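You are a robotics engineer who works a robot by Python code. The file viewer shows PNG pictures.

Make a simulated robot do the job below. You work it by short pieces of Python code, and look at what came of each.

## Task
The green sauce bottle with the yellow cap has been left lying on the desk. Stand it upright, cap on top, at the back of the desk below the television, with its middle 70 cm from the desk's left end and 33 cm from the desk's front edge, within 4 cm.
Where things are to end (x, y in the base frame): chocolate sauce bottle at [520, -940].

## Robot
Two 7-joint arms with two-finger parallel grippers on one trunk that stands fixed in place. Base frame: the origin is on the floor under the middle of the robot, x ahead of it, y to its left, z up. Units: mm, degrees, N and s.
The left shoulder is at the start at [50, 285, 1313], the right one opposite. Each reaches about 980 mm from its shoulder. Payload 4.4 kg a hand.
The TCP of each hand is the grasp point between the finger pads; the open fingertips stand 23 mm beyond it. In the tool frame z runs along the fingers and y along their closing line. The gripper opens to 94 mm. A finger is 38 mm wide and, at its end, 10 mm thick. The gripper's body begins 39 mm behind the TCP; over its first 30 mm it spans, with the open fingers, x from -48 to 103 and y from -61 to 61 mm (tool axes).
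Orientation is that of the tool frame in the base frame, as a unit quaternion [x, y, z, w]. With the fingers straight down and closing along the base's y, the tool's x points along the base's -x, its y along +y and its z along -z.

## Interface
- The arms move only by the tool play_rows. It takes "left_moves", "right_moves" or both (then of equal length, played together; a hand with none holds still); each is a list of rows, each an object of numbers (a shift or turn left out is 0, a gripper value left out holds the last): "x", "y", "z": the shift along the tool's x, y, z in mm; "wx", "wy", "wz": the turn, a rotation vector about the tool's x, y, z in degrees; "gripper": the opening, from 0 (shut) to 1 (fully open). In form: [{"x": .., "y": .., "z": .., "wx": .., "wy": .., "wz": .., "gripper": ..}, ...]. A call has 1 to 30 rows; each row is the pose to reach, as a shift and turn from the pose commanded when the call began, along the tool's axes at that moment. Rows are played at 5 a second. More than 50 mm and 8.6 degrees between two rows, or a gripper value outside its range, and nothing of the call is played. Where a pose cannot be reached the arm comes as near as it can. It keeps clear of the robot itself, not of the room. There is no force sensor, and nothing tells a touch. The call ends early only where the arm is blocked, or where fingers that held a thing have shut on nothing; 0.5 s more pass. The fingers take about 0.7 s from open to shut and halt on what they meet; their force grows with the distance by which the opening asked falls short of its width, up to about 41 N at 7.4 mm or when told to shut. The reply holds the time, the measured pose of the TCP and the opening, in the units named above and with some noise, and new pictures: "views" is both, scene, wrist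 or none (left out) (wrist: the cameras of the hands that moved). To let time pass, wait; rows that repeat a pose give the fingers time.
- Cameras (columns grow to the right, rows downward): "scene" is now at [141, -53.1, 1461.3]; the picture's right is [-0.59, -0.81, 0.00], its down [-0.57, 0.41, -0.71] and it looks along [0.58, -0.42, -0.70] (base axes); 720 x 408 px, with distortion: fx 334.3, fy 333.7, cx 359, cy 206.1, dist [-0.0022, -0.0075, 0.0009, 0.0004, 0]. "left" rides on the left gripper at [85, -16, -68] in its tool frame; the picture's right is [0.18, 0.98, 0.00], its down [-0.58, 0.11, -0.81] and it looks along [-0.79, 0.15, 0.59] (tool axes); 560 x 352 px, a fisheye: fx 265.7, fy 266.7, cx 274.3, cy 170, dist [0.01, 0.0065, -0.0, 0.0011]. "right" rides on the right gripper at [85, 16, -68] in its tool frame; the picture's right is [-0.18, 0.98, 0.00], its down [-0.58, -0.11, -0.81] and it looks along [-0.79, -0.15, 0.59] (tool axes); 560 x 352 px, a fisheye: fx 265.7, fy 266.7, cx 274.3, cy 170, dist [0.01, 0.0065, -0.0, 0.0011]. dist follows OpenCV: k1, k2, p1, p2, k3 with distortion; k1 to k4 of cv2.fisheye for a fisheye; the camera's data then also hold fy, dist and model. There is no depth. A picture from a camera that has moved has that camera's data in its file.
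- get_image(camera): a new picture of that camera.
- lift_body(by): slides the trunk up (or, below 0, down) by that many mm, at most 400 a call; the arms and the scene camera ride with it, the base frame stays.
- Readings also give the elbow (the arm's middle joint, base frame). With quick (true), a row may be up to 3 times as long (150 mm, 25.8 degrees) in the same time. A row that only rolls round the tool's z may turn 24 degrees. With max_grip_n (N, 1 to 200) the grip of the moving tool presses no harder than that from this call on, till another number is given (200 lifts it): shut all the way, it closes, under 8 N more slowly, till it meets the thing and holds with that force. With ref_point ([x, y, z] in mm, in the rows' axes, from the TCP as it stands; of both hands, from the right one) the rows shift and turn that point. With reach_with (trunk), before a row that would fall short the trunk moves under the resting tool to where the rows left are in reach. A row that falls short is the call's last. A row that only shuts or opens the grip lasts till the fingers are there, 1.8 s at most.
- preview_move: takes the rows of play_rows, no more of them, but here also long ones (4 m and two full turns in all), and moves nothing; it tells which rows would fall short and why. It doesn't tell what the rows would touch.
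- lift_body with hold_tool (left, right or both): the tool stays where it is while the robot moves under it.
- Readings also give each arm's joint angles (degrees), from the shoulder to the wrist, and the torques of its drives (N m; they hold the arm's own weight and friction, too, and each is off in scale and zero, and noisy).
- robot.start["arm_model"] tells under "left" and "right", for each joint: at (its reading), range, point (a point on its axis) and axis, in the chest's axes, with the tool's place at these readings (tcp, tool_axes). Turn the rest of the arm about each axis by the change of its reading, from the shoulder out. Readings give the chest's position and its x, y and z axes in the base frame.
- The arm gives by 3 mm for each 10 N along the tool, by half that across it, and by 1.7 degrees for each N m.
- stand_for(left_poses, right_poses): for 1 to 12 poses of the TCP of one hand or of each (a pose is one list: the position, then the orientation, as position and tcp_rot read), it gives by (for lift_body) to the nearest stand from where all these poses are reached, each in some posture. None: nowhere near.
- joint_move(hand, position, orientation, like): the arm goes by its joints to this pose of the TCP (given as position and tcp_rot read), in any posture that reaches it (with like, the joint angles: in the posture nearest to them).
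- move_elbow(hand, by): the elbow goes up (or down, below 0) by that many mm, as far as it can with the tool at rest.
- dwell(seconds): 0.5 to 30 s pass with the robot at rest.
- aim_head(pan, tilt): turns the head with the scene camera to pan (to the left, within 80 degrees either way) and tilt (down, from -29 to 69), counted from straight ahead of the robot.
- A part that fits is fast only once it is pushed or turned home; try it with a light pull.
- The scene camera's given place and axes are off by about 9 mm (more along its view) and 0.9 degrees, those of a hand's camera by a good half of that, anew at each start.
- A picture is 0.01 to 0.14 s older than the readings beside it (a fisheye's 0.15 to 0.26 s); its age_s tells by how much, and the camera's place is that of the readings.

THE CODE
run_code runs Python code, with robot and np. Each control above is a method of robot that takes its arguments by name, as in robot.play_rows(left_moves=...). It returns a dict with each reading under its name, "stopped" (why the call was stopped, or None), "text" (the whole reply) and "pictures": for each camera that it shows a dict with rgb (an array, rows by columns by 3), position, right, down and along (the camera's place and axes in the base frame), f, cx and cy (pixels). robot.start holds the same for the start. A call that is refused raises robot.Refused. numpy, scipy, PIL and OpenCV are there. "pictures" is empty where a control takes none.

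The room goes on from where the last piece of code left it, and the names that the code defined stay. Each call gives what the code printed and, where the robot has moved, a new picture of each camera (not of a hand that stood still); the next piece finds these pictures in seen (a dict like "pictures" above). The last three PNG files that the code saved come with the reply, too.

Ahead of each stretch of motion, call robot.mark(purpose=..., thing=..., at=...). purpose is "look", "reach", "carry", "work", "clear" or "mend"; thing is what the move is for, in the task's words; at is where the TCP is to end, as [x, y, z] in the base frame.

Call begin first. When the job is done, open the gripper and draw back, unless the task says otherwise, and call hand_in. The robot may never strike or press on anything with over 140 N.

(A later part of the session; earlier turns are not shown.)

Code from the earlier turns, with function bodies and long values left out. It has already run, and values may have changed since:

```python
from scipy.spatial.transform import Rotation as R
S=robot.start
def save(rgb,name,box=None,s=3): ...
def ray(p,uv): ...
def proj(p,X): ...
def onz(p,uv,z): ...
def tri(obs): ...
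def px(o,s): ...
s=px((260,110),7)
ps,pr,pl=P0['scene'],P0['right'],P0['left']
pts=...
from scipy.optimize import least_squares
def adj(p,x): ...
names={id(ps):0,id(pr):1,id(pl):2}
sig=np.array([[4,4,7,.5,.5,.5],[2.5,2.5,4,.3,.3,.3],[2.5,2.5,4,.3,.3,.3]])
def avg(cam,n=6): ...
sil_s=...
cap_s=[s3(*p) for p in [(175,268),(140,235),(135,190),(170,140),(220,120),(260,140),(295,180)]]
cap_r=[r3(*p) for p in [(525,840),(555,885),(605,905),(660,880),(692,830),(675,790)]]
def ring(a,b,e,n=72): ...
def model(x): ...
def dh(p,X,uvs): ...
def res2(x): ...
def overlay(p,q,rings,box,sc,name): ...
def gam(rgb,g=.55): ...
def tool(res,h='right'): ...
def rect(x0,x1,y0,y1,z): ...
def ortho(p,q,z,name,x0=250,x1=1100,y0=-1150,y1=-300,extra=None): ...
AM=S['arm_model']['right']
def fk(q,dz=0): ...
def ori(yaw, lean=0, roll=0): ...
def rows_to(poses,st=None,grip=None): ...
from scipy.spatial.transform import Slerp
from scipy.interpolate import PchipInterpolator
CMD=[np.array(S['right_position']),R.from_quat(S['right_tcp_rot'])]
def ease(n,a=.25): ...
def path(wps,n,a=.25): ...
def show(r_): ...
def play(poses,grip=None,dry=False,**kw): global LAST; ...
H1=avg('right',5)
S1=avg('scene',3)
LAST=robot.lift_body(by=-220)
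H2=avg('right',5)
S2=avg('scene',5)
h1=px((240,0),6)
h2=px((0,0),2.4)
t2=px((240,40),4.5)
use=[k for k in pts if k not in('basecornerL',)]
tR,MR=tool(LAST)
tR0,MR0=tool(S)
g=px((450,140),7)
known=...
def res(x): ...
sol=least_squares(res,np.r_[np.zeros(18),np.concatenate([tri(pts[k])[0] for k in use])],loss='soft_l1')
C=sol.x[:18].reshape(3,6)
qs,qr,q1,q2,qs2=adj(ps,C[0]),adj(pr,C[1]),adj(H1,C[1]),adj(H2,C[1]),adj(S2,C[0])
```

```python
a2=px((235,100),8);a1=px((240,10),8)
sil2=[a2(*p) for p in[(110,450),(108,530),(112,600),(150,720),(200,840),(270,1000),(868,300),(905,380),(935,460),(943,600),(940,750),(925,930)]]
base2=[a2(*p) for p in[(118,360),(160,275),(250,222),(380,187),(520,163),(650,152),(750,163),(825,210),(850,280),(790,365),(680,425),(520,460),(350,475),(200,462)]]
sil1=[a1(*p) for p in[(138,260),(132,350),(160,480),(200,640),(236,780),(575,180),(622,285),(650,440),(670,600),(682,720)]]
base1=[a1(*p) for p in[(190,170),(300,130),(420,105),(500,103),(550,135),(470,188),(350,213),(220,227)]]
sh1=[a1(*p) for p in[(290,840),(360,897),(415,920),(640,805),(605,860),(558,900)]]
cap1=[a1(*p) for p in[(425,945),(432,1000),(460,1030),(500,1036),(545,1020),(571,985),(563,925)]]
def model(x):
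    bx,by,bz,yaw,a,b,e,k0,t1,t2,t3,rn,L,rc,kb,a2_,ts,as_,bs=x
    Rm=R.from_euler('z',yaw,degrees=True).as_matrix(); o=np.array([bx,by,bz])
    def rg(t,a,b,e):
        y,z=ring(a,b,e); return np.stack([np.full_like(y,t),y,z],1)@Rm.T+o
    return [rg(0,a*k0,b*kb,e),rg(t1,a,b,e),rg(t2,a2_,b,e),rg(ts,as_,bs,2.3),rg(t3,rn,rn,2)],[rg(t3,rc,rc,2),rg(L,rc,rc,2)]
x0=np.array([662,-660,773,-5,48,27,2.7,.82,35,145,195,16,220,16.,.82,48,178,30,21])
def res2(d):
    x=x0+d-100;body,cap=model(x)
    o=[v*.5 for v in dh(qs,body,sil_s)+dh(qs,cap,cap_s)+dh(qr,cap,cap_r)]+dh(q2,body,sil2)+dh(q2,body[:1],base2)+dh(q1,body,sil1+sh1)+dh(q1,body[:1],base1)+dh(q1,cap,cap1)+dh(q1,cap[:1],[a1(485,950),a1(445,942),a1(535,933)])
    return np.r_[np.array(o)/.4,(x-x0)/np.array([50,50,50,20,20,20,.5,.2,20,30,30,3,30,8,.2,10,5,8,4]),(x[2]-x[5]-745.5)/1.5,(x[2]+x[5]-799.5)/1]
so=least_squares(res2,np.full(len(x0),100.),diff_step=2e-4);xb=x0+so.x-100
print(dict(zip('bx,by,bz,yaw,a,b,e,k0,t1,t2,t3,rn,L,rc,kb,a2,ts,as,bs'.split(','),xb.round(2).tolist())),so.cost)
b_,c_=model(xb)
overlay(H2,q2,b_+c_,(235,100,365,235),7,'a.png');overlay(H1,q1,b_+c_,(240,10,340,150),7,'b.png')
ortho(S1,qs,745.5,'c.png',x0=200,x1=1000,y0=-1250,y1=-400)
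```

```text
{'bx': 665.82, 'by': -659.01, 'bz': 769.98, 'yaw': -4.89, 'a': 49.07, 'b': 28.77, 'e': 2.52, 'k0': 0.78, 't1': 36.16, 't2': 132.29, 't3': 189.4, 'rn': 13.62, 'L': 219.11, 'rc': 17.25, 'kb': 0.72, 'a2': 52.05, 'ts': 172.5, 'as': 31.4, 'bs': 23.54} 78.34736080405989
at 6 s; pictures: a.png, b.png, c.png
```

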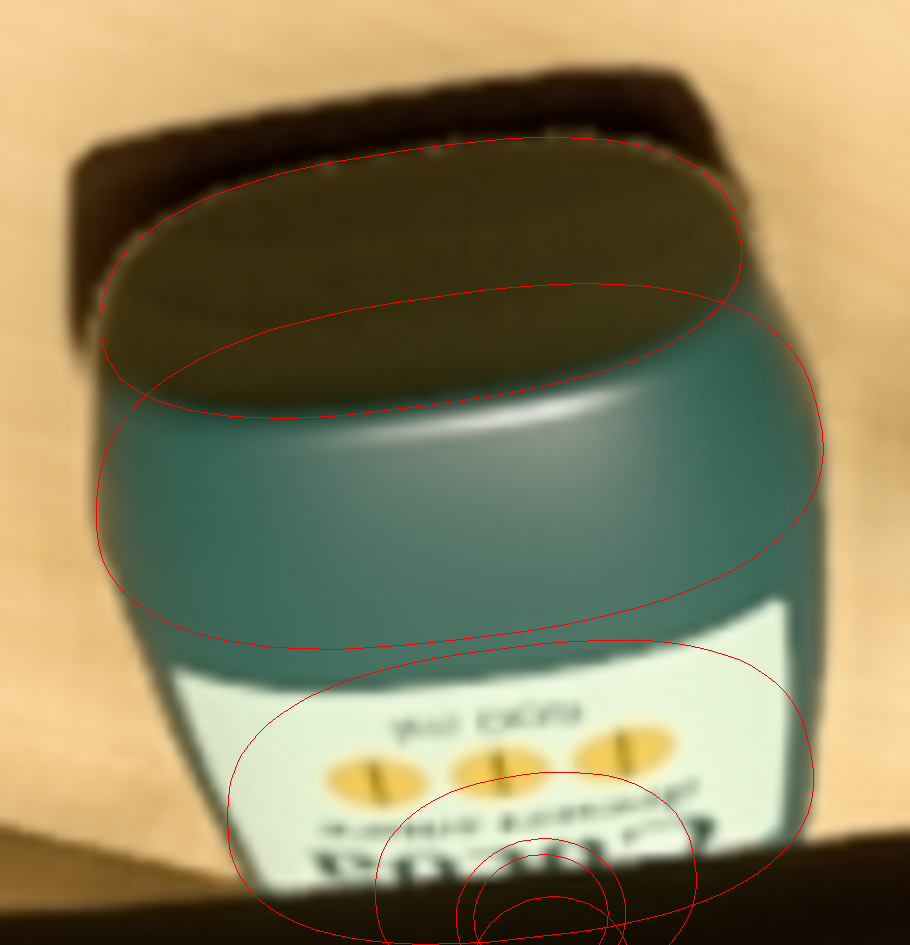

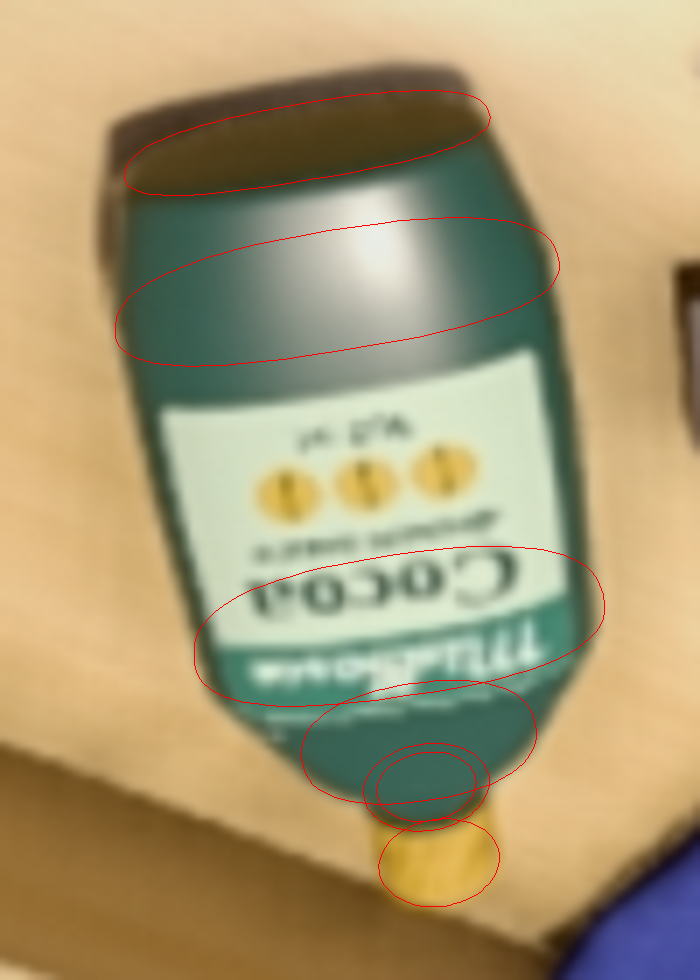

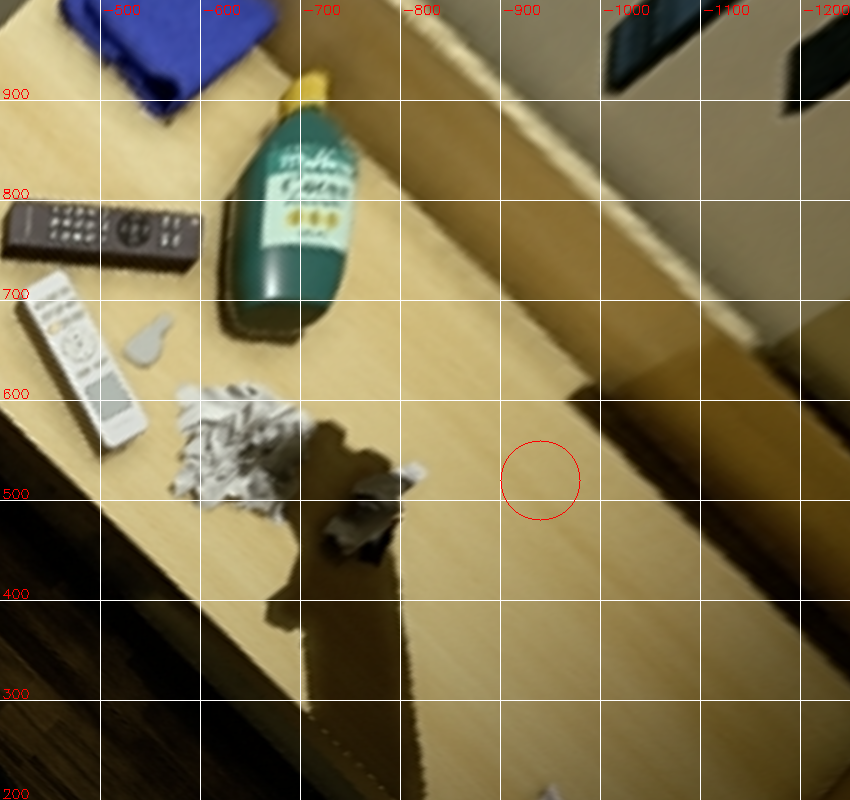

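```python
O=np.array([780.6,-211.4,0]);Aa=np.array([-1,-1,0])/2**.5;Nn=np.array([1,-1,0])/2**.5;ZD=745.5
def W(a,d,z): return O+a*Aa+d*Nn+[0,0,z]
def Dk(X): X=np.array(X,float);return np.array([(X-O)@Aa,(X-O)@Nn,X[2]]).round(1)
def U(y): return np.array([np.cos(np.radians(y)),np.sin(np.radians(y)),0])
print('tissue',[Dk(onz(q2,h2(*p),750)) for p in[(445,90),(520,140),(650,168),(740,162),(930,127)]],'scrap',[Dk(onz(q2,h2(*p),752)) for p in[(165,143),(120,115),(190,95)]])
print('rail',[Dk(onz(q1,h2(*p),ZD)) for p in[(250,160),(500,250),(760,345)]])
robot.mark(purpose='reach',thing='green sauce bottle',at=[661,-658.6,778])
play(path([([632,-656.3,800],ori(-5.2)),([648,-657.5,781],ori(-5)),([661,-658.6,778],ori(-5))],9,a=.35))
H3=avg('right',4);q3=adj(H3,C[1])
overlay(H3,q3,b_[:2],(80,40,480,280),3,'a.png')
```

```text
tissue [array([506.5, 199.6, 750. ]), array([479.7, 206.6, 750. ]), array([439.9, 197.9, 750. ]), array([416.8, 182.4, 750. ]), array([373.8, 139. , 750. ])] scrap [array([598.8, 250.1, 752. ]), array([618.5, 243.8, 752. ]), array([589., 228., 752.])]
rail [array([661.7, 434.7, 745.5]), array([444.2, 440.3, 745.5]), array([195.3, 435.2, 745.5])]
PREVIEW right hand would fall short: row 7, 8, 9 (row 7: joint 1 at its end (1 is at the shoulder); short by 7.0 mm and 0.0 degrees; another posture of the arm reaches the last pose; with reach_with the robot looks for a place from which the rows are in reach)
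at 6 s; pictures: scene, a.png
```

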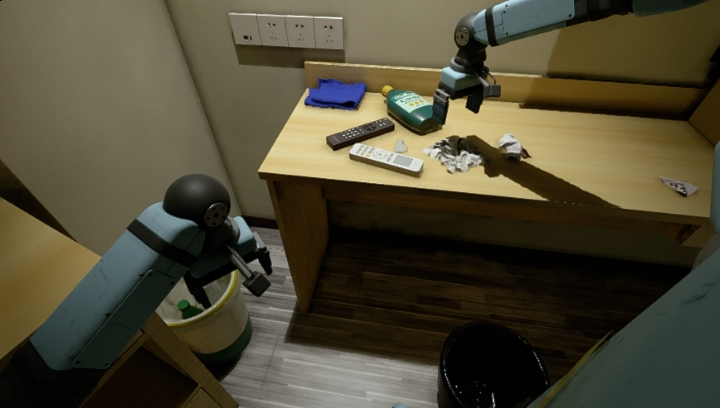

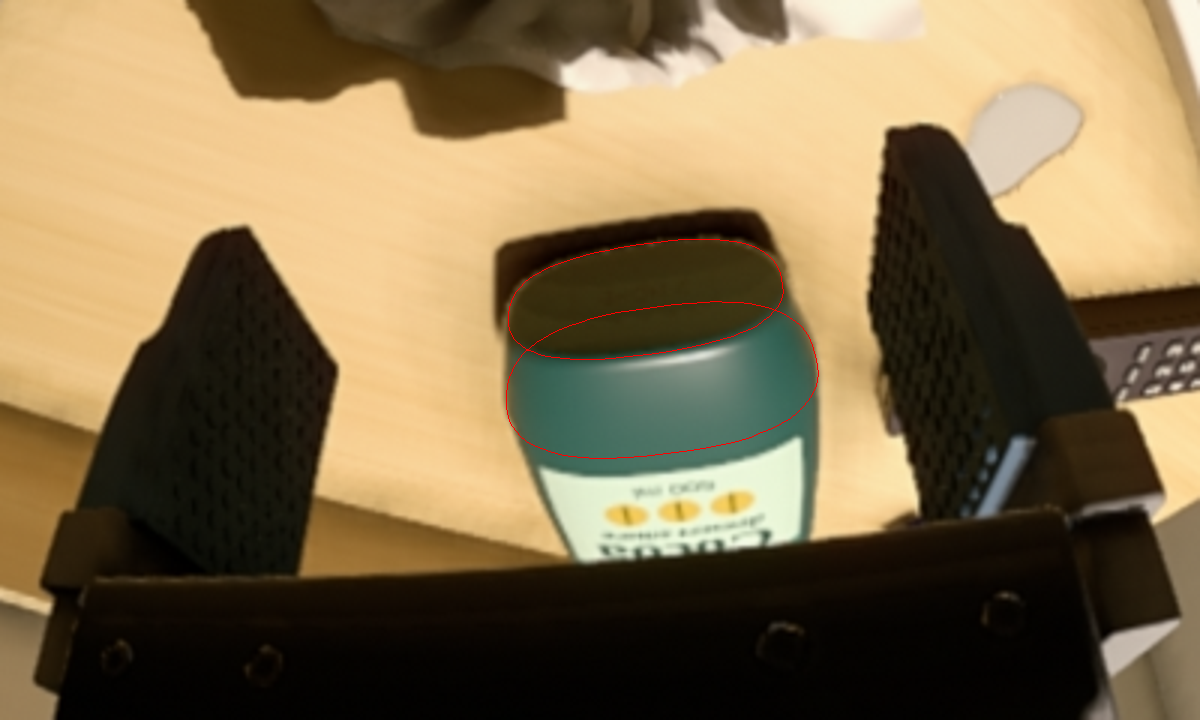

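```python
DZ=-219
lo,hi=np.array(AM['range']).T
qc=np.array(LAST['right_joint angles'])
print(fk(qc,DZ)[0])
def ik(p,o,q0,j3=None,w=1e-3):
    def f(q):
        t,M,_=fk(q,DZ)
        return np.r_[t-p,3*(R.from_matrix(M)*o.inv()).as_rotvec(degrees=True),w*(q-q0),[] if j3 is None else [q[2]-j3]]
    s_=least_squares(f,np.clip(q0,lo+1,hi-1),bounds=(lo,hi));return s_.x,np.linalg.norm(s_.fun[:6])
HP=np.array([[x,y,23] for x in(-19,19) for y in(-57,57)]+[[92,5,-55],[92,30,-55],[115,18,-73],[-48,0,-60],[24,61,-39],[24,-61,-39],[-24,61,-39],[-24,-61,-39]])
def sweep(qa,qb):
    Z=[];Dp=[];T=[]
    for u in np.linspace(0,1,41):
        t,M,Ps=fk(qa+(qb-qa)*u,DZ);X=HP@M.T+t;Z.append(X[:,2].min());Dp.append(((X-O)@Nn).max());T.append(t)
    T=np.array(T);dev=np.linalg.norm(T-np.linspace(T[0],T[-1],41),axis=1)
    return 'minz %.0f maxdepth %.0f dev %.0f mid %s'%(min(Z),max(Dp),dev.max(),T[20].round())
for p in([600,-655,855],[590,-655,900]):
  for j3 in(-20,-40,-60,-75,-90,-105,-120,-135):
    q,e=ik(np.array(p,float),ori(-5),np.array([60,50,j3,78,10,-60,0.]),j3)
    print(p,q.round(),round(e,2),fk(q,DZ)[2][3].round(),sweep(qc,q))
```

```text
[ 590.987 -656.066  854.923]
[600, -655, 855] [  39.   57.  -20.   77.   59. -105.    5.] 0.0 [ 211. -635.  923.] minz 801 maxdepth 257 dev 215 mid [ 453. -815.  872.]
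[600, -655, 855] [ 48.  65. -40.  77.  72. -96.   9.] 0.0 [ 201. -661.  979.] minz 798 maxdepth 256 dev 214 mid [ 452. -813.  870.]
[600, -655, 855] [ 61.  69. -60.  77.  80. -90.  10.] 0.0 [ 200. -672. 1021.] minz 790 maxdepth 256 dev 221 mid [ 444. -815.  864.]
[600, -655, 855] [ 71.  71. -75.  77.  85. -86.  11.] 0.0 [ 201. -675. 1048.] minz 780 maxdepth 255 dev 228 mid [ 437. -817.  855.]
[600, -655, 855] [ 82.  71. -90.  77.  89. -82.  11.] 0.0 [ 204. -677. 1072.] minz 767 maxdepth 255 dev 236 mid [ 429. -818.  843.]
[600, -655, 855] [  93.   71. -105.   77.   94.  -78.   11.] 0.0 [ 208. -675. 1097.] minz 749 maxdepth 255 dev 242 mid [ 422. -815.  827.]
[600, -655, 855] [ 103.   69. -120.   77.   99.  -74.   10.] 0.0 [ 214. -672. 1123.] minz 728 maxdepth 254 dev 248 mid [ 417. -808.  805.]
[600, -655, 855] [ 113.   66. -135.   77.  105.  -70.    9.] 0.0 [ 223. -665. 1152.] minz 700 maxdepth 253 dev 252 mid [ 414. -793.  777.]
[590, -655, 900] [  41.   60.  -20.   80.   62. -109.    6.] 0.0 [ 208. -645.  942.] minz 832 maxdepth 254 dev 200 mid [ 457. -804.  892.]
[590, -655, 900] [  51.   67.  -40.   80.   74. -100.   10.] 0.0 [ 195. -668.  997.] minz 832 maxdepth 254 dev 201 mid [ 456. -803.  891.]
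[590, -655, 900] [ 64.  71. -60.  80.  81. -94.  11.] 0.0 [ 191. -678. 1037.] minz 825 maxdepth 254 dev 209 mid [ 448. -806.  885.]
[590, -655, 900] [ 75.  73. -75.  80.  86. -90.  12.] 0.0 [ 190. -681. 1062.] minz 815 maxdepth 254 dev 217 mid [ 440. -809.  877.]
[590, -655, 900] [ 87.  73. -90.  80.  90. -87.  12.] 0.0 [ 191. -682. 1085.] minz 801 maxdepth 254 dev 225 mid [ 432. -811.  866.]
[590, -655, 900] [  98.   73. -105.   80.   94.  -83.   12.] 0.0 [ 193. -681. 1108.] minz 784 maxdepth 253 dev 232 mid [ 425. -809.  851.]
[590, -655, 900] [ 109.   71. -120.   80.   98.  -79.   11.] 0.0 [ 197. -678. 1133.] minz 763 maxdepth 253 dev 238 mid [ 420. -803.  830.]
[590, -655, 900] [ 119.   69. -135.   80.  104.  -75.   10.] 0.0 [ 203. -672. 1162.] minz 736 maxdepth 252 dev 242 mid [ 419. -790.  803.]
at 6 s; pictures: none, as the robot has not moved
```

```python
def segdev(qa,qb):
    T=np.array([fk(qa+(qb-qa)*u,DZ)[0] for u in np.linspace(0,1,41)]);d=T[-1]-T[0]
    u=np.clip((T-T[0])@d/(d@d),0,1);return np.linalg.norm(T-T[0]-u[:,None]*d,axis=1).max().round(),np.linalg.norm(np.diff(T,axis=0),axis=1).sum().round()
for p in([590,-655,885],[570,-650,880],[590,-630,880],[560,-630,875]):
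  for j3 in(-15,-30,-45):
    q,e=ik(np.array(p,float),ori(-5),np.array([60,50,j3,78,10,-60,0.]),j3)
    print(p,q.round(),sweep(qc,q),segdev(qc,q))
q=ik(np.array([570,-650,880.]),ori(-5),np.array([60,50,-35,78,10,-60,0.]),-35)[0]
for n,p,o in[('base',[661,-658.6,778],ori(-5)),('drag',W(572,322,779),ori(50)),('over',W(470,310,850),ori(50,0,5)),('cap',W(360,304,780),ori(50,0,10)),('half',W(430,310,905),ori(50,45,10)),('up',W(570,320,975),ori(30,90,10)),('place',[520,-940,955],ori(-45,90,10))]:
    q,e=ik(np.array(p,float),o,q,w=3e-3);print(n,q.round(),round(e,1),fk(q,DZ)[2][3].round())
```

```text
[590, -655, 885] [  38.   57.  -15.   80.   58. -110.    4.] minz 826 maxdepth 255 dev 204 mid [ 455. -807.  886.] (np.float64(203.0), np.float64(455.0))
[590, -655, 885] [  44.   64.  -30.   80.   68. -103.    8.] minz 826 maxdepth 254 dev 201 mid [ 456. -804.  886.] (np.float64(200.0), np.float64(447.0))
[590, -655, 885] [ 53.  69. -45.  80.  76. -97.  10.] minz 822 maxdepth 254 dev 204 mid [ 453. -805.  884.] (np.float64(203.0), np.float64(457.0))
[570, -650, 880] [  34.   60.  -15.   84.   62. -108.    7.] minz 829 maxdepth 250 dev 186 mid [ 458. -791.  886.] (np.float64(180.0), np.float64(412.0))
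[570, -650, 880] [  41.   67.  -30.   84.   71. -101.   11.] minz 830 maxdepth 250 dev 184 mid [ 459. -789.  888.] (np.float64(178.0), np.float64(408.0))
[570, -650, 880] [ 50.  72. -45.  84.  78. -95.  12.] minz 827 maxdepth 250 dev 189 mid [ 455. -792.  887.] (np.float64(183.0), np.float64(421.0))
[590, -630, 880] [  37.   56.  -15.   83.   58. -110.    7.] minz 818 maxdepth 251 dev 205 mid [ 454. -795.  877.] (np.float64(197.0), np.float64(457.0))
[590, -630, 880] [  43.   63.  -30.   83.   68. -103.   12.] minz 819 maxdepth 251 dev 201 mid [ 456. -792.  879.] (np.float64(193.0), np.float64(449.0))
[590, -630, 880] [ 52.  68. -45.  83.  75. -97.  13.] minz 816 maxdepth 251 dev 204 mid [ 454. -793.  877.] (np.float64(196.0), np.float64(458.0))
[560, -630, 875] [  31.   61.  -15.   88.   64. -107.   11.] minz 826 maxdepth 246 dev 178 mid [ 458. -775.  881.] (np.float64(177.0), np.float64(395.0))
[560, -630, 875] [  39.   68.  -30.   88.   73. -100.   14.] minz 827 maxdepth 246 dev 176 mid [ 459. -774.  884.] (np.float64(176.0), np.float64(392.0))
[560, -630, 875] [ 48.  73. -45.  88.  78. -94.  15.] minz 825 maxdepth 246 dev 182 mid [ 456. -777.  883.] (np.float64(181.0), np.float64(407.0))
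base [ 51.  53. -42.  60.  64. -91.   1.] 0.0 [ 263. -615.  941.]
drag [ 59.  56. -45.  31.  65. -86. -80.] 0.0 [ 270. -626.  981.]
over [ 62.  55. -45.  46.  62. -90. -67.] 0.0 [ 279. -624.  990.]
cap [ 62.  45. -48.  41.  56. -80. -60.] 0.0 [ 330. -570.  960.]
half [ 50.  56. -19.  50.  89. -77. -70.] 0.0 [ 246. -630.  953.]
up [ 27.  51.  27.  57. 108. -66. -71.] 0.0 [ 181. -619.  873.]
place [ 50.  17.  71.  79.  15. -32. -55.] 0.0 [ 360. -428.  847.]
at 6 s; pictures: none, as the robot has not moved
```

```python
p=np.array([570,-650,880.]);q=ik(p,ori(-5),np.array([60,50,-35,78,10,-60,0.]),-35)[0]
robot.mark(purpose='reach',thing='green sauce bottle',at=[661,-658.6,778])
try:
    LAST=robot.joint_move(hand='right',position=p.tolist(),orientation=ori(-5).as_quat().tolist(),like=q.tolist());show(LAST)
    CMD[0],CMD[1]=p,ori(-5)
except robot.Refused as e: print('refused',e)
```

```text
{'stopped': None, 'clock': 11.1, 'right_position': [569.9, -651.7, 879.3], 'right_tcp_rot': [0.044, 0.999, 0.003, -0.001], 'right_finger_gap': 94.0, 'right_joint angles': [44.1, 69.0, -35.3, 83.6, 74.1, -98.7, 11.0], 'right_joint torques': [17.65, 13.79, 15.95, 2.6, 0.14, 0.1, 0.09], 'right_elbow': [171.7, -671.9, 990.9], 'chest position': [-0.2, 0.9, 1093.2]}
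at 11 s; pictures: scene, right
```

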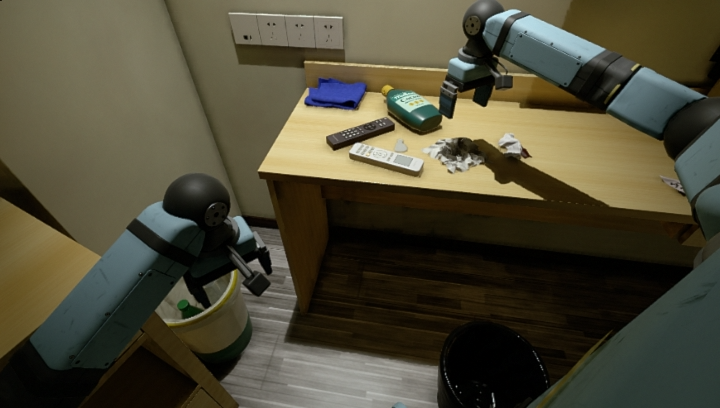

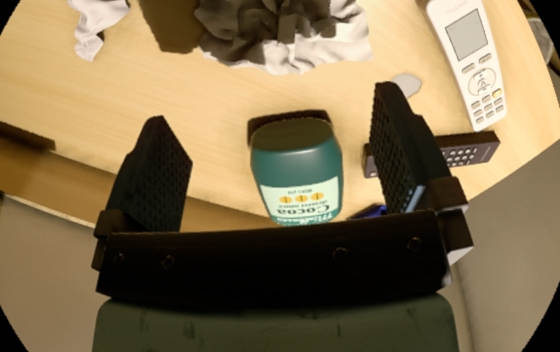

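```python
play(path([([630,-656.0,802],ori(-5)),([648,-657.5,782],ori(-5)),([661,-658.6,779],ori(-5))],10,a=.35))
H3=avg('right',4);q3=adj(H3,C[1])
overlay(H3,q3,b_[:2],(80,40,480,280),3,'a.png')
```

```text
{'stopped': None, 'clock': 13.5, 'right_position': [660.9, -659.0, 778.2], 'right_tcp_rot': [0.044, 0.999, 0.003, -0.001], 'right_finger_gap': 94.0, 'right_joint angles': [51.2, 53.3, -41.7, 59.1, 63.7, -91.3, 1.0], 'right_joint torques': [24.05, 10.04, 13.35, 3.69, -0.14, 0.16, 0.16], 'right_elbow': [263.7, -613.0, 940.3], 'chest position': [0.0, -0.6, 1093.0]}
at 13 s; pictures: scene, right, a.png
```

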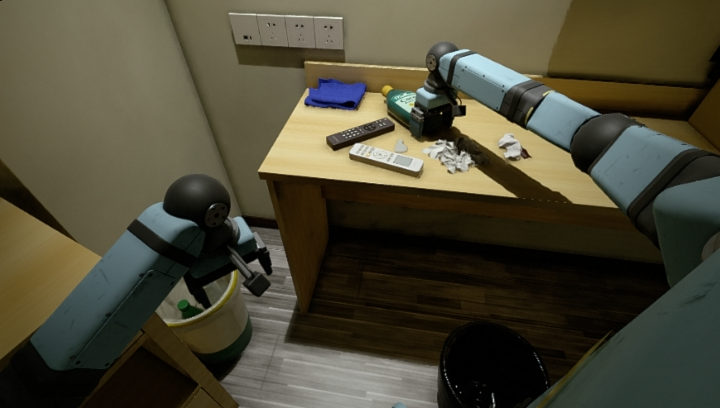

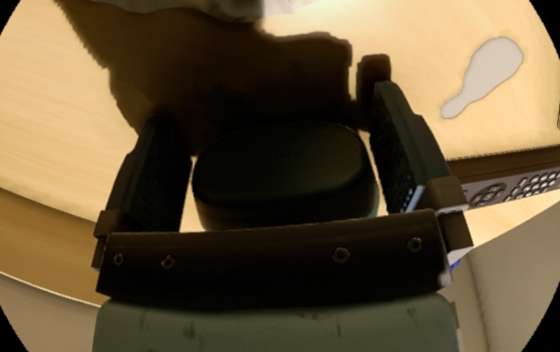

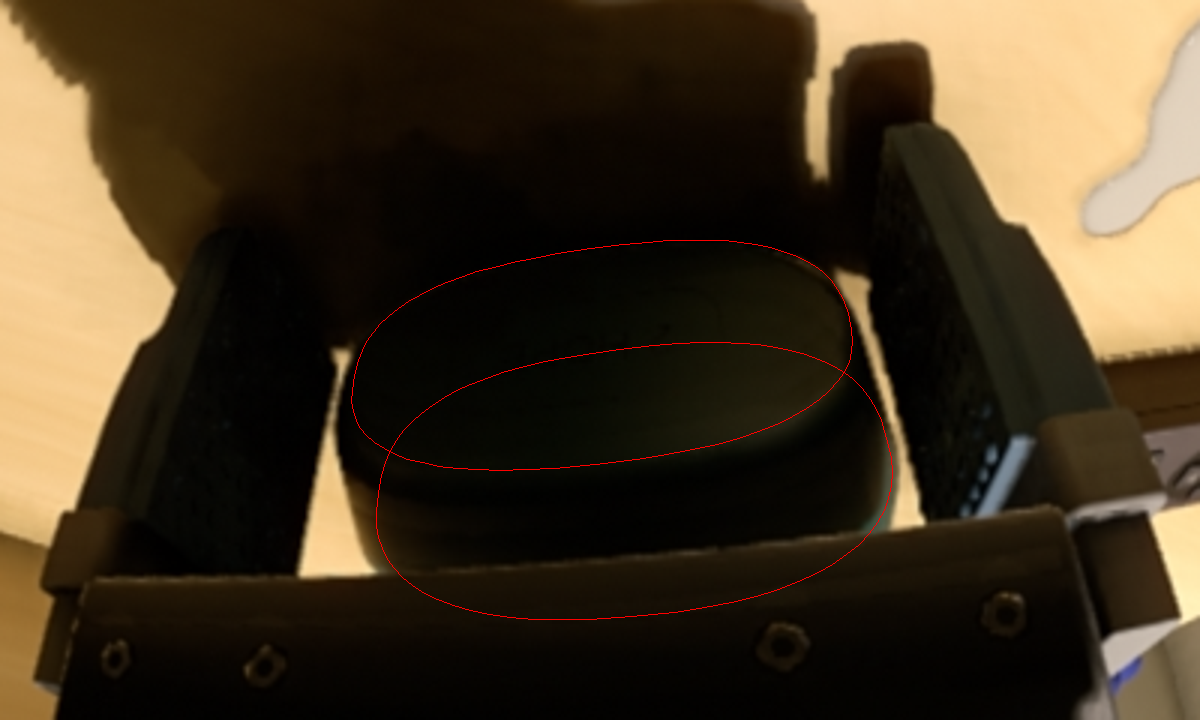

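```python
play([(CMD[0],CMD[1])],grip=0,max_grip_n=32)
print(Dk(CMD[0]))
drag=path([(W(440,258,780),ori(6)),(W(492,293,780),ori(24)),(W(572,324,780),ori(50))],16,a=.3)
play(drag,dry=True)
```

```text
{'stopped': None, 'clock': 14.1, 'right_position': [661.1, -658.6, 777.8], 'right_tcp_rot': [0.044, 0.999, -0.001, 0.0], 'right_finger_gap': 87.7, 'right_joint angles': [51.2, 53.4, -41.8, 59.4, 63.3, -91.2, 1.2], 'right_joint torques': [24.12, 10.57, 13.26, 3.88, -0.14, -0.05, 0.09], 'right_elbow': [263.7, -613.0, 940.3], 'chest position': [0.1, -0.6, 1093.0]}
[400.8 231.6 779. ]
PREVIEW every row is in reach
at 14 s; pictures: scene, right
```

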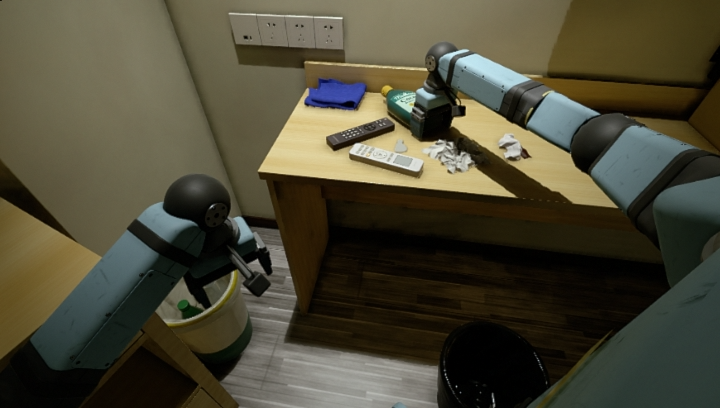

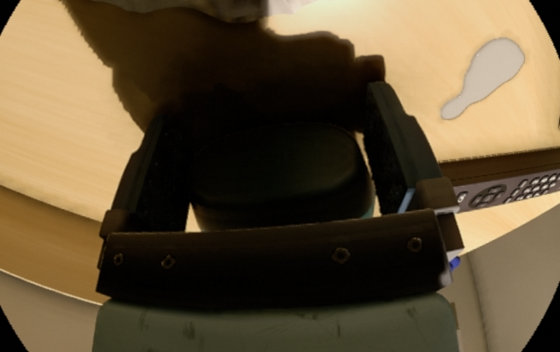

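```python
B=np.array([[-(5+t),y,0] for t,w in[(38,49),(140,51),(220,18)] for y in(-w,w)],float)
md=max(Dk(X)[1] for p,o in drag for X in o.apply(B)+p)
rem=min(np.linalg.norm((X-[755,-585,0])[:2]) for p,o in drag for X in o.apply([[-t,50,0] for t in range(40,150,10)])+p)
print(md,rem,[Dk(o.apply([19,57,0])+p)[:2] for p,o in drag[2:12:2]])
if md<425 and rem>20:
    robot.mark(purpose='carry',thing='green sauce bottle',at=drag[-1][0].tolist())
    play(drag)
    S3=avg('scene',4);save(S3['rgb'],'a.png',(340,40,580,190),5)
```

```text
416.0 33.730814470763235 [array([393. , 190.6]), array([428.8, 206.1]), array([465.4, 222.6]), array([502., 238.]), array([540.2, 251.8])]
{'stopped': None, 'clock': 18.2, 'right_position': [606.2, -845.2, 780.1], 'right_tcp_rot': [-0.423, 0.906, 0.0, -0.001], 'right_finger_gap': 87.4, 'right_joint angles': [60.3, 55.2, -43.9, 29.7, 63.8, -85.7, -81.1], 'right_joint torques': [25.19, 10.95, 9.31, 4.16, 0.04, 0.08, 0.23], 'right_elbow': [276.9, -620.4, 983.2], 'chest position': [0.3, -0.9, 1093.0]}
at 18 s; pictures: scene, right, a.png
```

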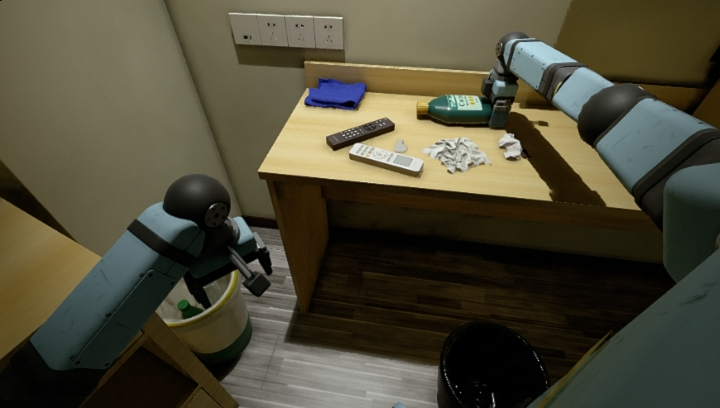

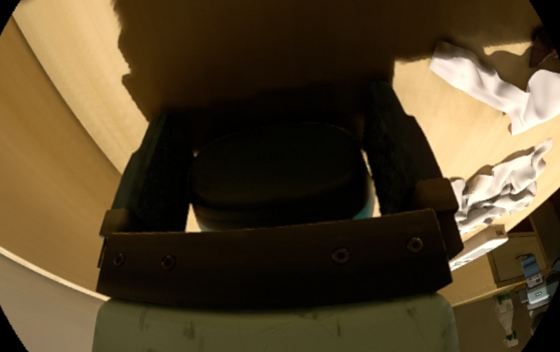

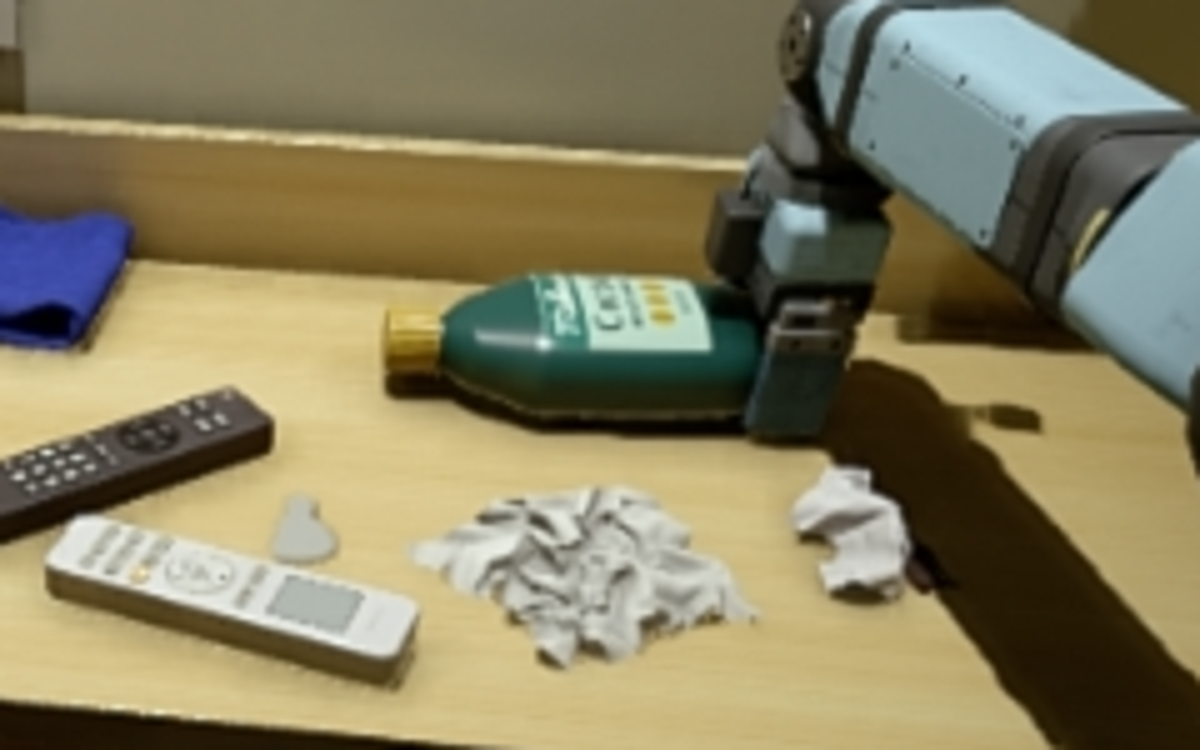

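```python
q_=adj(S3,C[0]);v=px((340,40),5)
print([onz(q_,v(*p),772).round(1) for p in[(388,339),(442,341)]])
base=CMD[0]+5*U(50);base[2]=772
print(base,base+190*U(50),base+219*U(50))
robot.mark(purpose='clear',thing='green sauce bottle',at=(CMD[0]+[0,0,55]).tolist())
play([(CMD[0],CMD[1])],grip=1)
o=ori(50,0,8);zt=o.apply([0,0,1])
hov=base+195*U(50)-72*zt
robot.mark(purpose='reach',thing='yellow cap of the sauce bottle',at=(base+210*U(50)-9*zt).tolist())
pp=path([(CMD[0]-5*U(50)+[0,0,30],ori(50)),(CMD[0]+10*U(50)+[0,0,68],ori(50,0,2)),(base+100*U(50)-84*zt,ori(50,0,6)),(hov,o)],13)
play(pp,grip=np.interp(range(13),[0,5,11],[1,1,.62]))
H4=avg('right',4);q4=adj(H4,C[1]);S4=avg('scene',4);qs4=adj(S4,C[0])
x2=xb.copy();x2[:4]=[*base,50];b_,c_=model(x2)
overlay(H4,q4,b_+c_,(180,0,400,180),5,'a.png');overlay(S4,qs4,b_+c_,(400,70,530,140),9,'b.png')
```

```text
[array([ 747.8, -685.7,  772. ]), array([ 728.1, -708.7,  772. ])]
[ 608.451 -841.137  772.   ] [ 730.581 -695.589  772.   ] [ 749.222 -673.374  772.   ]
{'stopped': None, 'clock': 19.5, 'right_position': [605.5, -845.4, 779.5], 'right_tcp_rot': [-0.423, 0.906, 0.0, -0.001], 'right_finger_gap': 94.2, 'right_joint angles': [60.4, 55.1, -44.0, 29.3, 63.8, -85.6, -81.4], 'right_joint torques': [22.85, 10.45, 8.31, 3.64, -0.05, 0.07, 0.09], 'right_elbow': [275.8, -620.4, 983.5], 'chest position': [0.1, -0.6, 1093.0]}
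{'stopped': None, 'clock': 22.5, 'right_position': [725.5, -685.9, 841.9], 'right_tcp_rot': [-0.423, 0.904, -0.062, 0.027], 'right_finger_gap': 58.3, 'right_joint angles': [64.7, 48.3, -47.0, 46.3, 57.8, -87.9, -59.6], 'right_joint torques': [27.81, 7.23, 11.74, 4.19, -0.03, 0.33, 0.09], 'right_elbow': [318.6, -591.3, 982.3], 'chest position': [0.1, 0.2, 1092.7]}
at 23 s; pictures: scene, right, a.png, b.png
```

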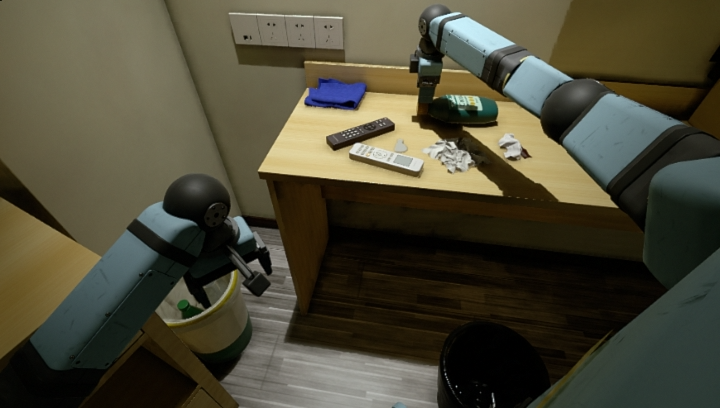

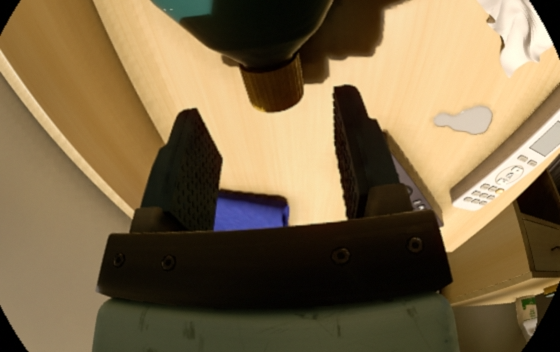

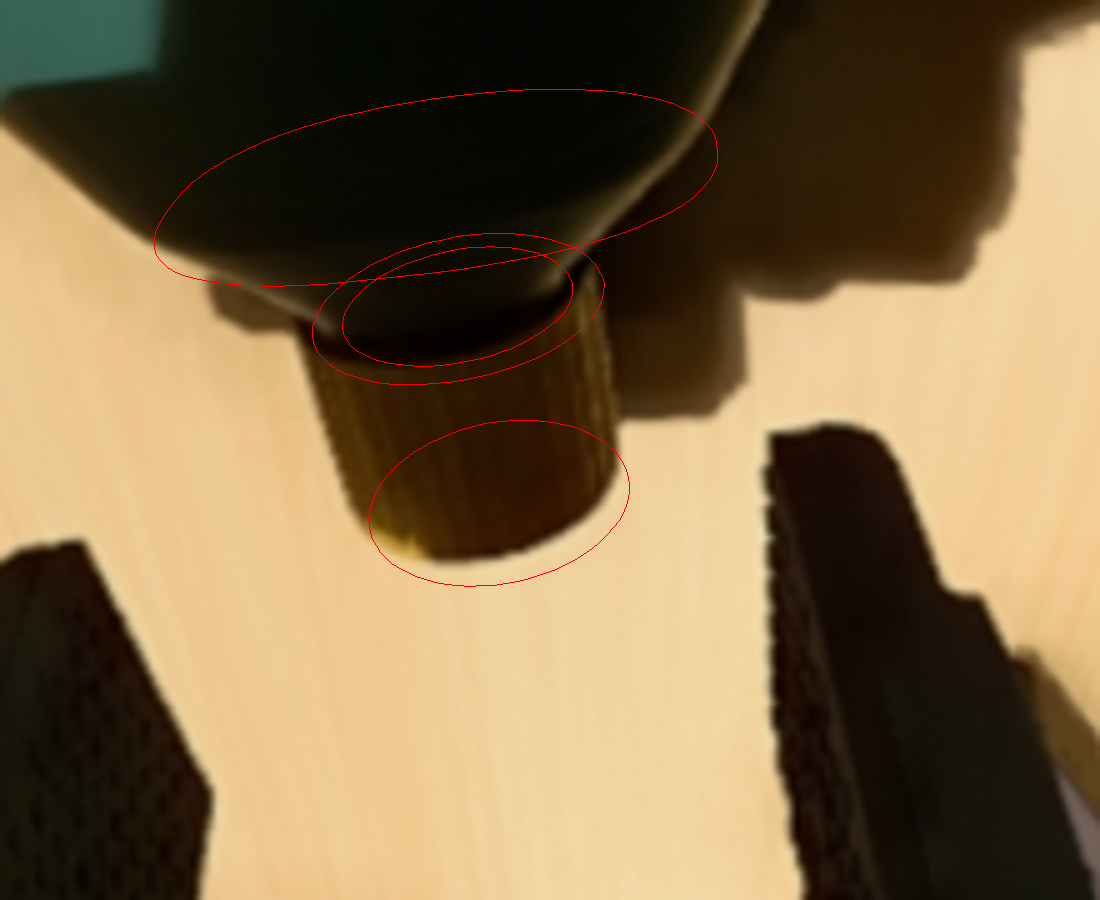

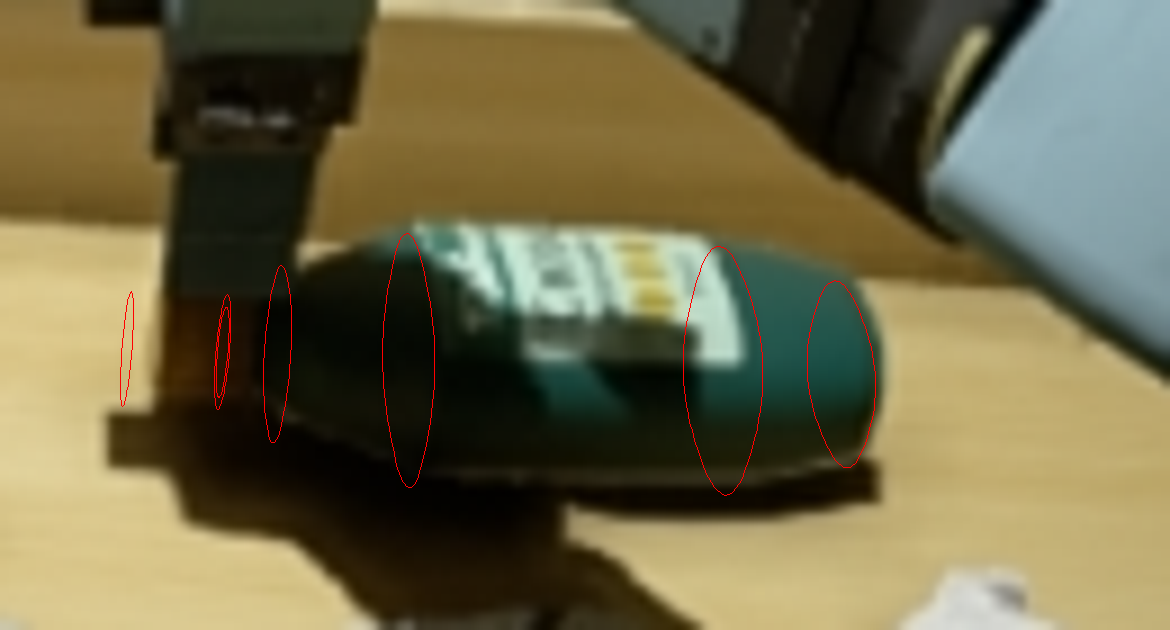

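```python
w=px((180,0),5);z9=px((400,70),9)
t4,M4=tool(LAST)
print('finger in scene',(proj(qs4,[t4+M4@[x,39,23] for x in(-19,19)])+.5-[400,70])*9)
capH=[w(*p) for p in[(300,330),(320,410),(345,490),(380,543),(440,563),(520,553),(590,515),(620,460),(610,370),(597,280)]]
ringH=[w(*p) for p in[(340,354),(400,364),(480,352),(560,315)]]
capS=[v(*p) for p in[(388,315),(385,340),(384,362),(410,307),(435,309),(410,372)]]
ringS=[v(*p) for p in[(441,325),(439,345)]]
def capm(x):
    c=x[:3];u=U(x[3]);l_=U(x[3]+90);y,z=ring(x[4],x[4],2)
    r0=c+y[:,None]*l_+z[:,None]*[0,0,1];return [r0,r0+x[5]*u]
xc0=np.r_[base+186*U(50),50,17,29]
def rc_(d):
    x=xc0+d-100;m=capm(x)
    return np.r_[np.array(dh(q4,m,capH)+dh(q4,m[:1],ringH))/1.,np.array(dh(q_,m,capS)+dh(q_,m[:1],ringS))/.7,(x[3]-50)/2]
sc=least_squares(rc_,np.full(6,100.),diff_step=3e-4);xc=xc0+sc.x-100;print(xc,sc.fun.round(1))
print('t,lat',(xc[:3]-base)@U(50),(xc[:3]-base)@U(140))
print('base',onz(qs4,z9(848,368),775),'dot2',onz(qs4,z9(646,272),799.5))
```

```text
finger in scene [[169.961 296.435]
 [301.246 300.111]]
[ 725.889 -700.432  777.28    49.419   16.992   27.381] [ 0.3 -0.3 -0.   0.  -0.5 -0.2  0.1  0.  -0.1  0.4  0.2 -0.3 -0.2  0.2
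  0.6  0.5  0.4  0.4  0.8 -0.9 -0.3 -0.2 -0.3]
t,lat 183.27371314851607 0.48143539155440235
base [ 605.912 -840.684  775.   ] dot2 [ 655.254 -796.846  799.5  ]
at 23 s; pictures: none, as the robot has not moved
```

```python
YB=49.7;o=ori(YB,0,8);zt=o.apply([0,0,1])
cb=np.array([725.9,-700.4,776.])
gp=cb+19*U(YB)-6*zt
play(path([(gp-22*zt,o),(gp,o)],7,a=.4))
H5=avg('right',4);q5=adj(H5,C[1]);G=dict(H5);G['rgb']=gam(H5['rgb'])
overlay(G,q5,capm(xc),(120,0,440,260),4,'a.png')
```

```text
{'stopped': None, 'clock': 24.2, 'right_position': [737.5, -687.1, 781.7], 'right_tcp_rot': [-0.418, 0.906, -0.062, 0.028], 'right_finger_gap': 58.3, 'right_joint angles': [63.2, 43.7, -47.2, 37.6, 56.4, -81.6, -62.3], 'right_joint torques': [29.08, 7.78, 9.28, 4.8, -0.17, 0.19, 0.17], 'right_elbow': [333.6, -563.8, 965.5], 'chest position': [0.1, 0.2, 1092.7]}
at 24 s; pictures: scene, right, a.png
```

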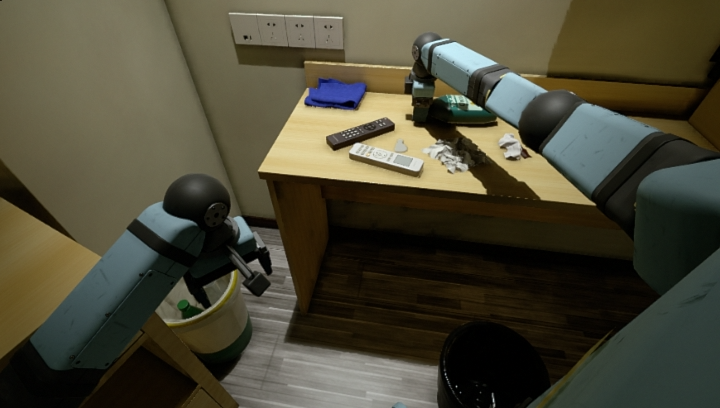

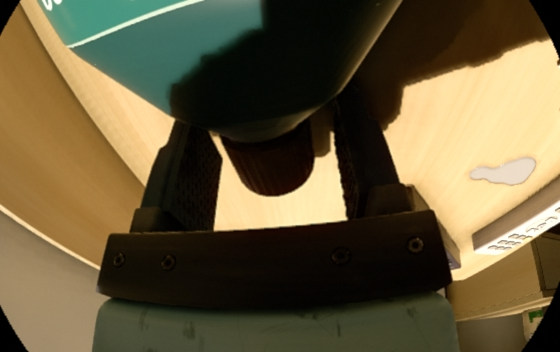

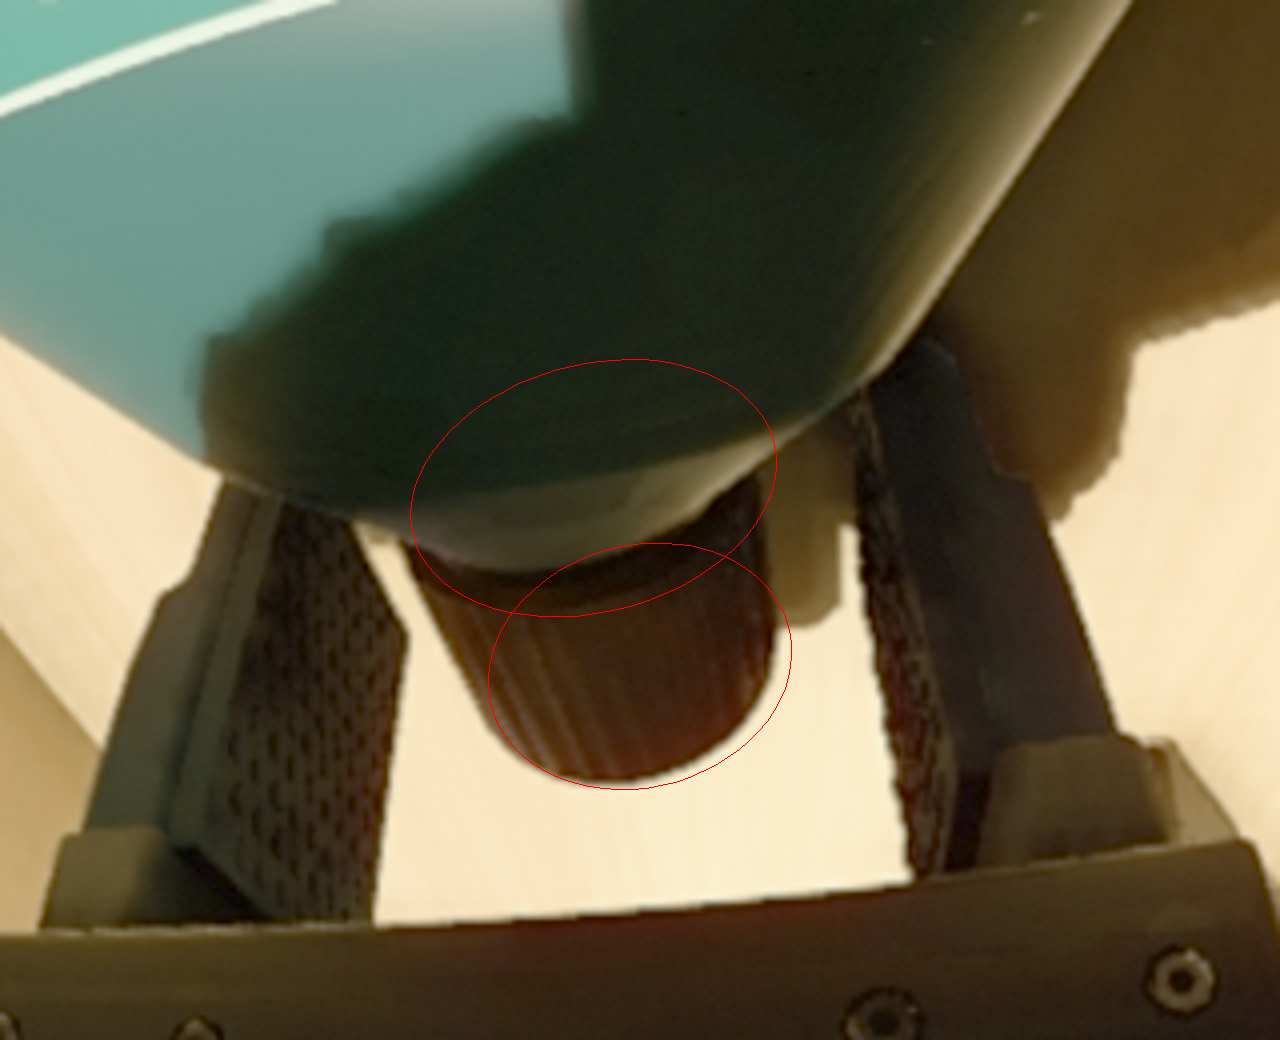

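```python
play([(CMD[0]+1.0*U(YB-90),CMD[1])],grip=0,max_grip_n=200)
H6=avg('right',3)
Rb0=R.from_euler('z',YB,degrees=True)
b0=cb-184.3*U(YB)+1.0*U(YB-90);b0[2]=774.5
relp=Rb0.inv().apply(CMD[0]-b0);relR=Rb0.inv()*CMD[1];print(relp)
def roll_pose(al):
    def rot(p,c,a):
        a=np.radians(a);return c+np.array([[np.cos(a),-np.sin(a)],[np.sin(a),np.cos(a)]])@(p-c)
    c1=np.array([38,-29.]);e=np.array([0,-22.]);a1=np.degrees(np.arctan2(7,38))
    if al<=a1: return rot(np.zeros(2),c1,al)
    return rot(rot(np.zeros(2),c1,a1),rot(e,c1,a1),al-a1)
def sm(x): x=np.clip(x,0,1);return x*x*(3-2*x)
TG=np.array([520,-940,ZD])
def bottle_path(u):
    al=90*np.sin(np.pi/2*min(u/.68,1))
    r_=roll_pose(al);p=b0+r_[0]*U(YB)+[0,0,r_[1]]
    e=roll_pose(90);pe=b0+e[0]*U(YB)+[0,0,e[1]]
    k=sm((u-.34)/.66)
    p=p+k*(TG-pe)+[0,0,1.0*sm(u/.1)+19*sm((u-.28)/.25)-8*sm((u-.75)/.25)]
    Rb=R.from_euler('z',YB+k*(-45-YB),degrees=True)*R.from_euler('y',-al,degrees=True)
    return p+Rb.apply(relp),Rb*relR
us=np.linspace(0,1,400);PP=[bottle_path(u) for u in us]
d=np.r_[0,np.cumsum([max(np.linalg.norm(b[0]-a[0])/50,np.degrees((a[1].inv()*b[1]).magnitude())/8.6) for a,b in zip(PP,PP[1:])])];print(d[-1])
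up=[bottle_path(u) for u in np.interp(ease(30,.18)*d[-1],d,us)]
q=np.array(LAST['right_joint angles'])
for i,(p,o) in enumerate(up):
    q,e=ik(p,o,q,w=3e-3)
    if i%3==2: print(i,Dk(p),Dk(p-162*o.apply([0,0,1])),q.round(),Dk(fk(q,DZ)[2][3]))
play(up,dry=True)
```

```text
{'stopped': None, 'clock': 25.0, 'right_position': [738.4, -686.7, 781.5], 'right_tcp_rot': [-0.417, 0.906, -0.062, 0.026], 'right_finger_gap': 32.7, 'right_joint angles': [63.3, 43.6, -47.2, 37.3, 56.4, -81.5, -62.3], 'right_joint torques': [28.66, 7.05, 9.46, 4.29, -0.07, 0.05, 0.13], 'right_elbow': [338.8, -565.2, 965.4], 'chest position': [-0.0, 0.1, 1092.7]}
[203.3     0.835   7.442]
19.776099527170174
2 [370.8 306.1 801.1] [391.2 285.2 960.4] [ 61.  47. -43.  42.  61. -81. -63.] [586.9 -64.3 963.5]
5 [395.8 308.2 856.5] [ 463.   291.1 1002.9] [ 57.  52. -33.  47.  74. -80. -66.] [634.7 -68.8 965.1]
8 [444.6 312.2 909.8] [ 558.4  298.9 1024.4] [ 52.  57. -21.  48.  91. -80. -72.] [676.5 -78.8 963.2]
11 [508.8 317.5 946.3] [ 655.3  306.9 1014.8] [ 47.  59.  -8.  42. 106. -83. -79.] [699.  -87.3 958.9]
14 [578.  327.8 969. ] [732.7 287.3 994.9] [ 35.  61.   8.  44. 117. -76. -78.] [ 733.4 -109.2  938.8]
17 [625.1 326.  969.7] [760.3 236.9 975.4] [ 16.  58.  26.  58. 117. -55. -72.] [ 771.9 -155.   893.4]
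20 [653.  322.3 968.8] [749.2 191.9 968.8] [  2.  57.  32.  71. 107. -30. -57.] [ 803.  -193.2  873.1]
23 [674.  322.3 968.4] [719.  166.7 968.4] [  6.  48.  37.  79.  53. -24. -17.] [ 764.8 -205.   826.6]
26 [691.9 323.  963.9] [688.  161.1 963.9] [ 21.  34.  46.  81.  16. -30.  -8.] [ 647.9 -193.2  781.6]
29 [698.6 323.5 960.8] [676.1 163.1 960.8] [ 26.  30.  49.  81.   5. -30.  -7.] [ 603.8 -186.6  779.4]
PREVIEW every row is in reach
at 25 s; pictures: scene, right
```

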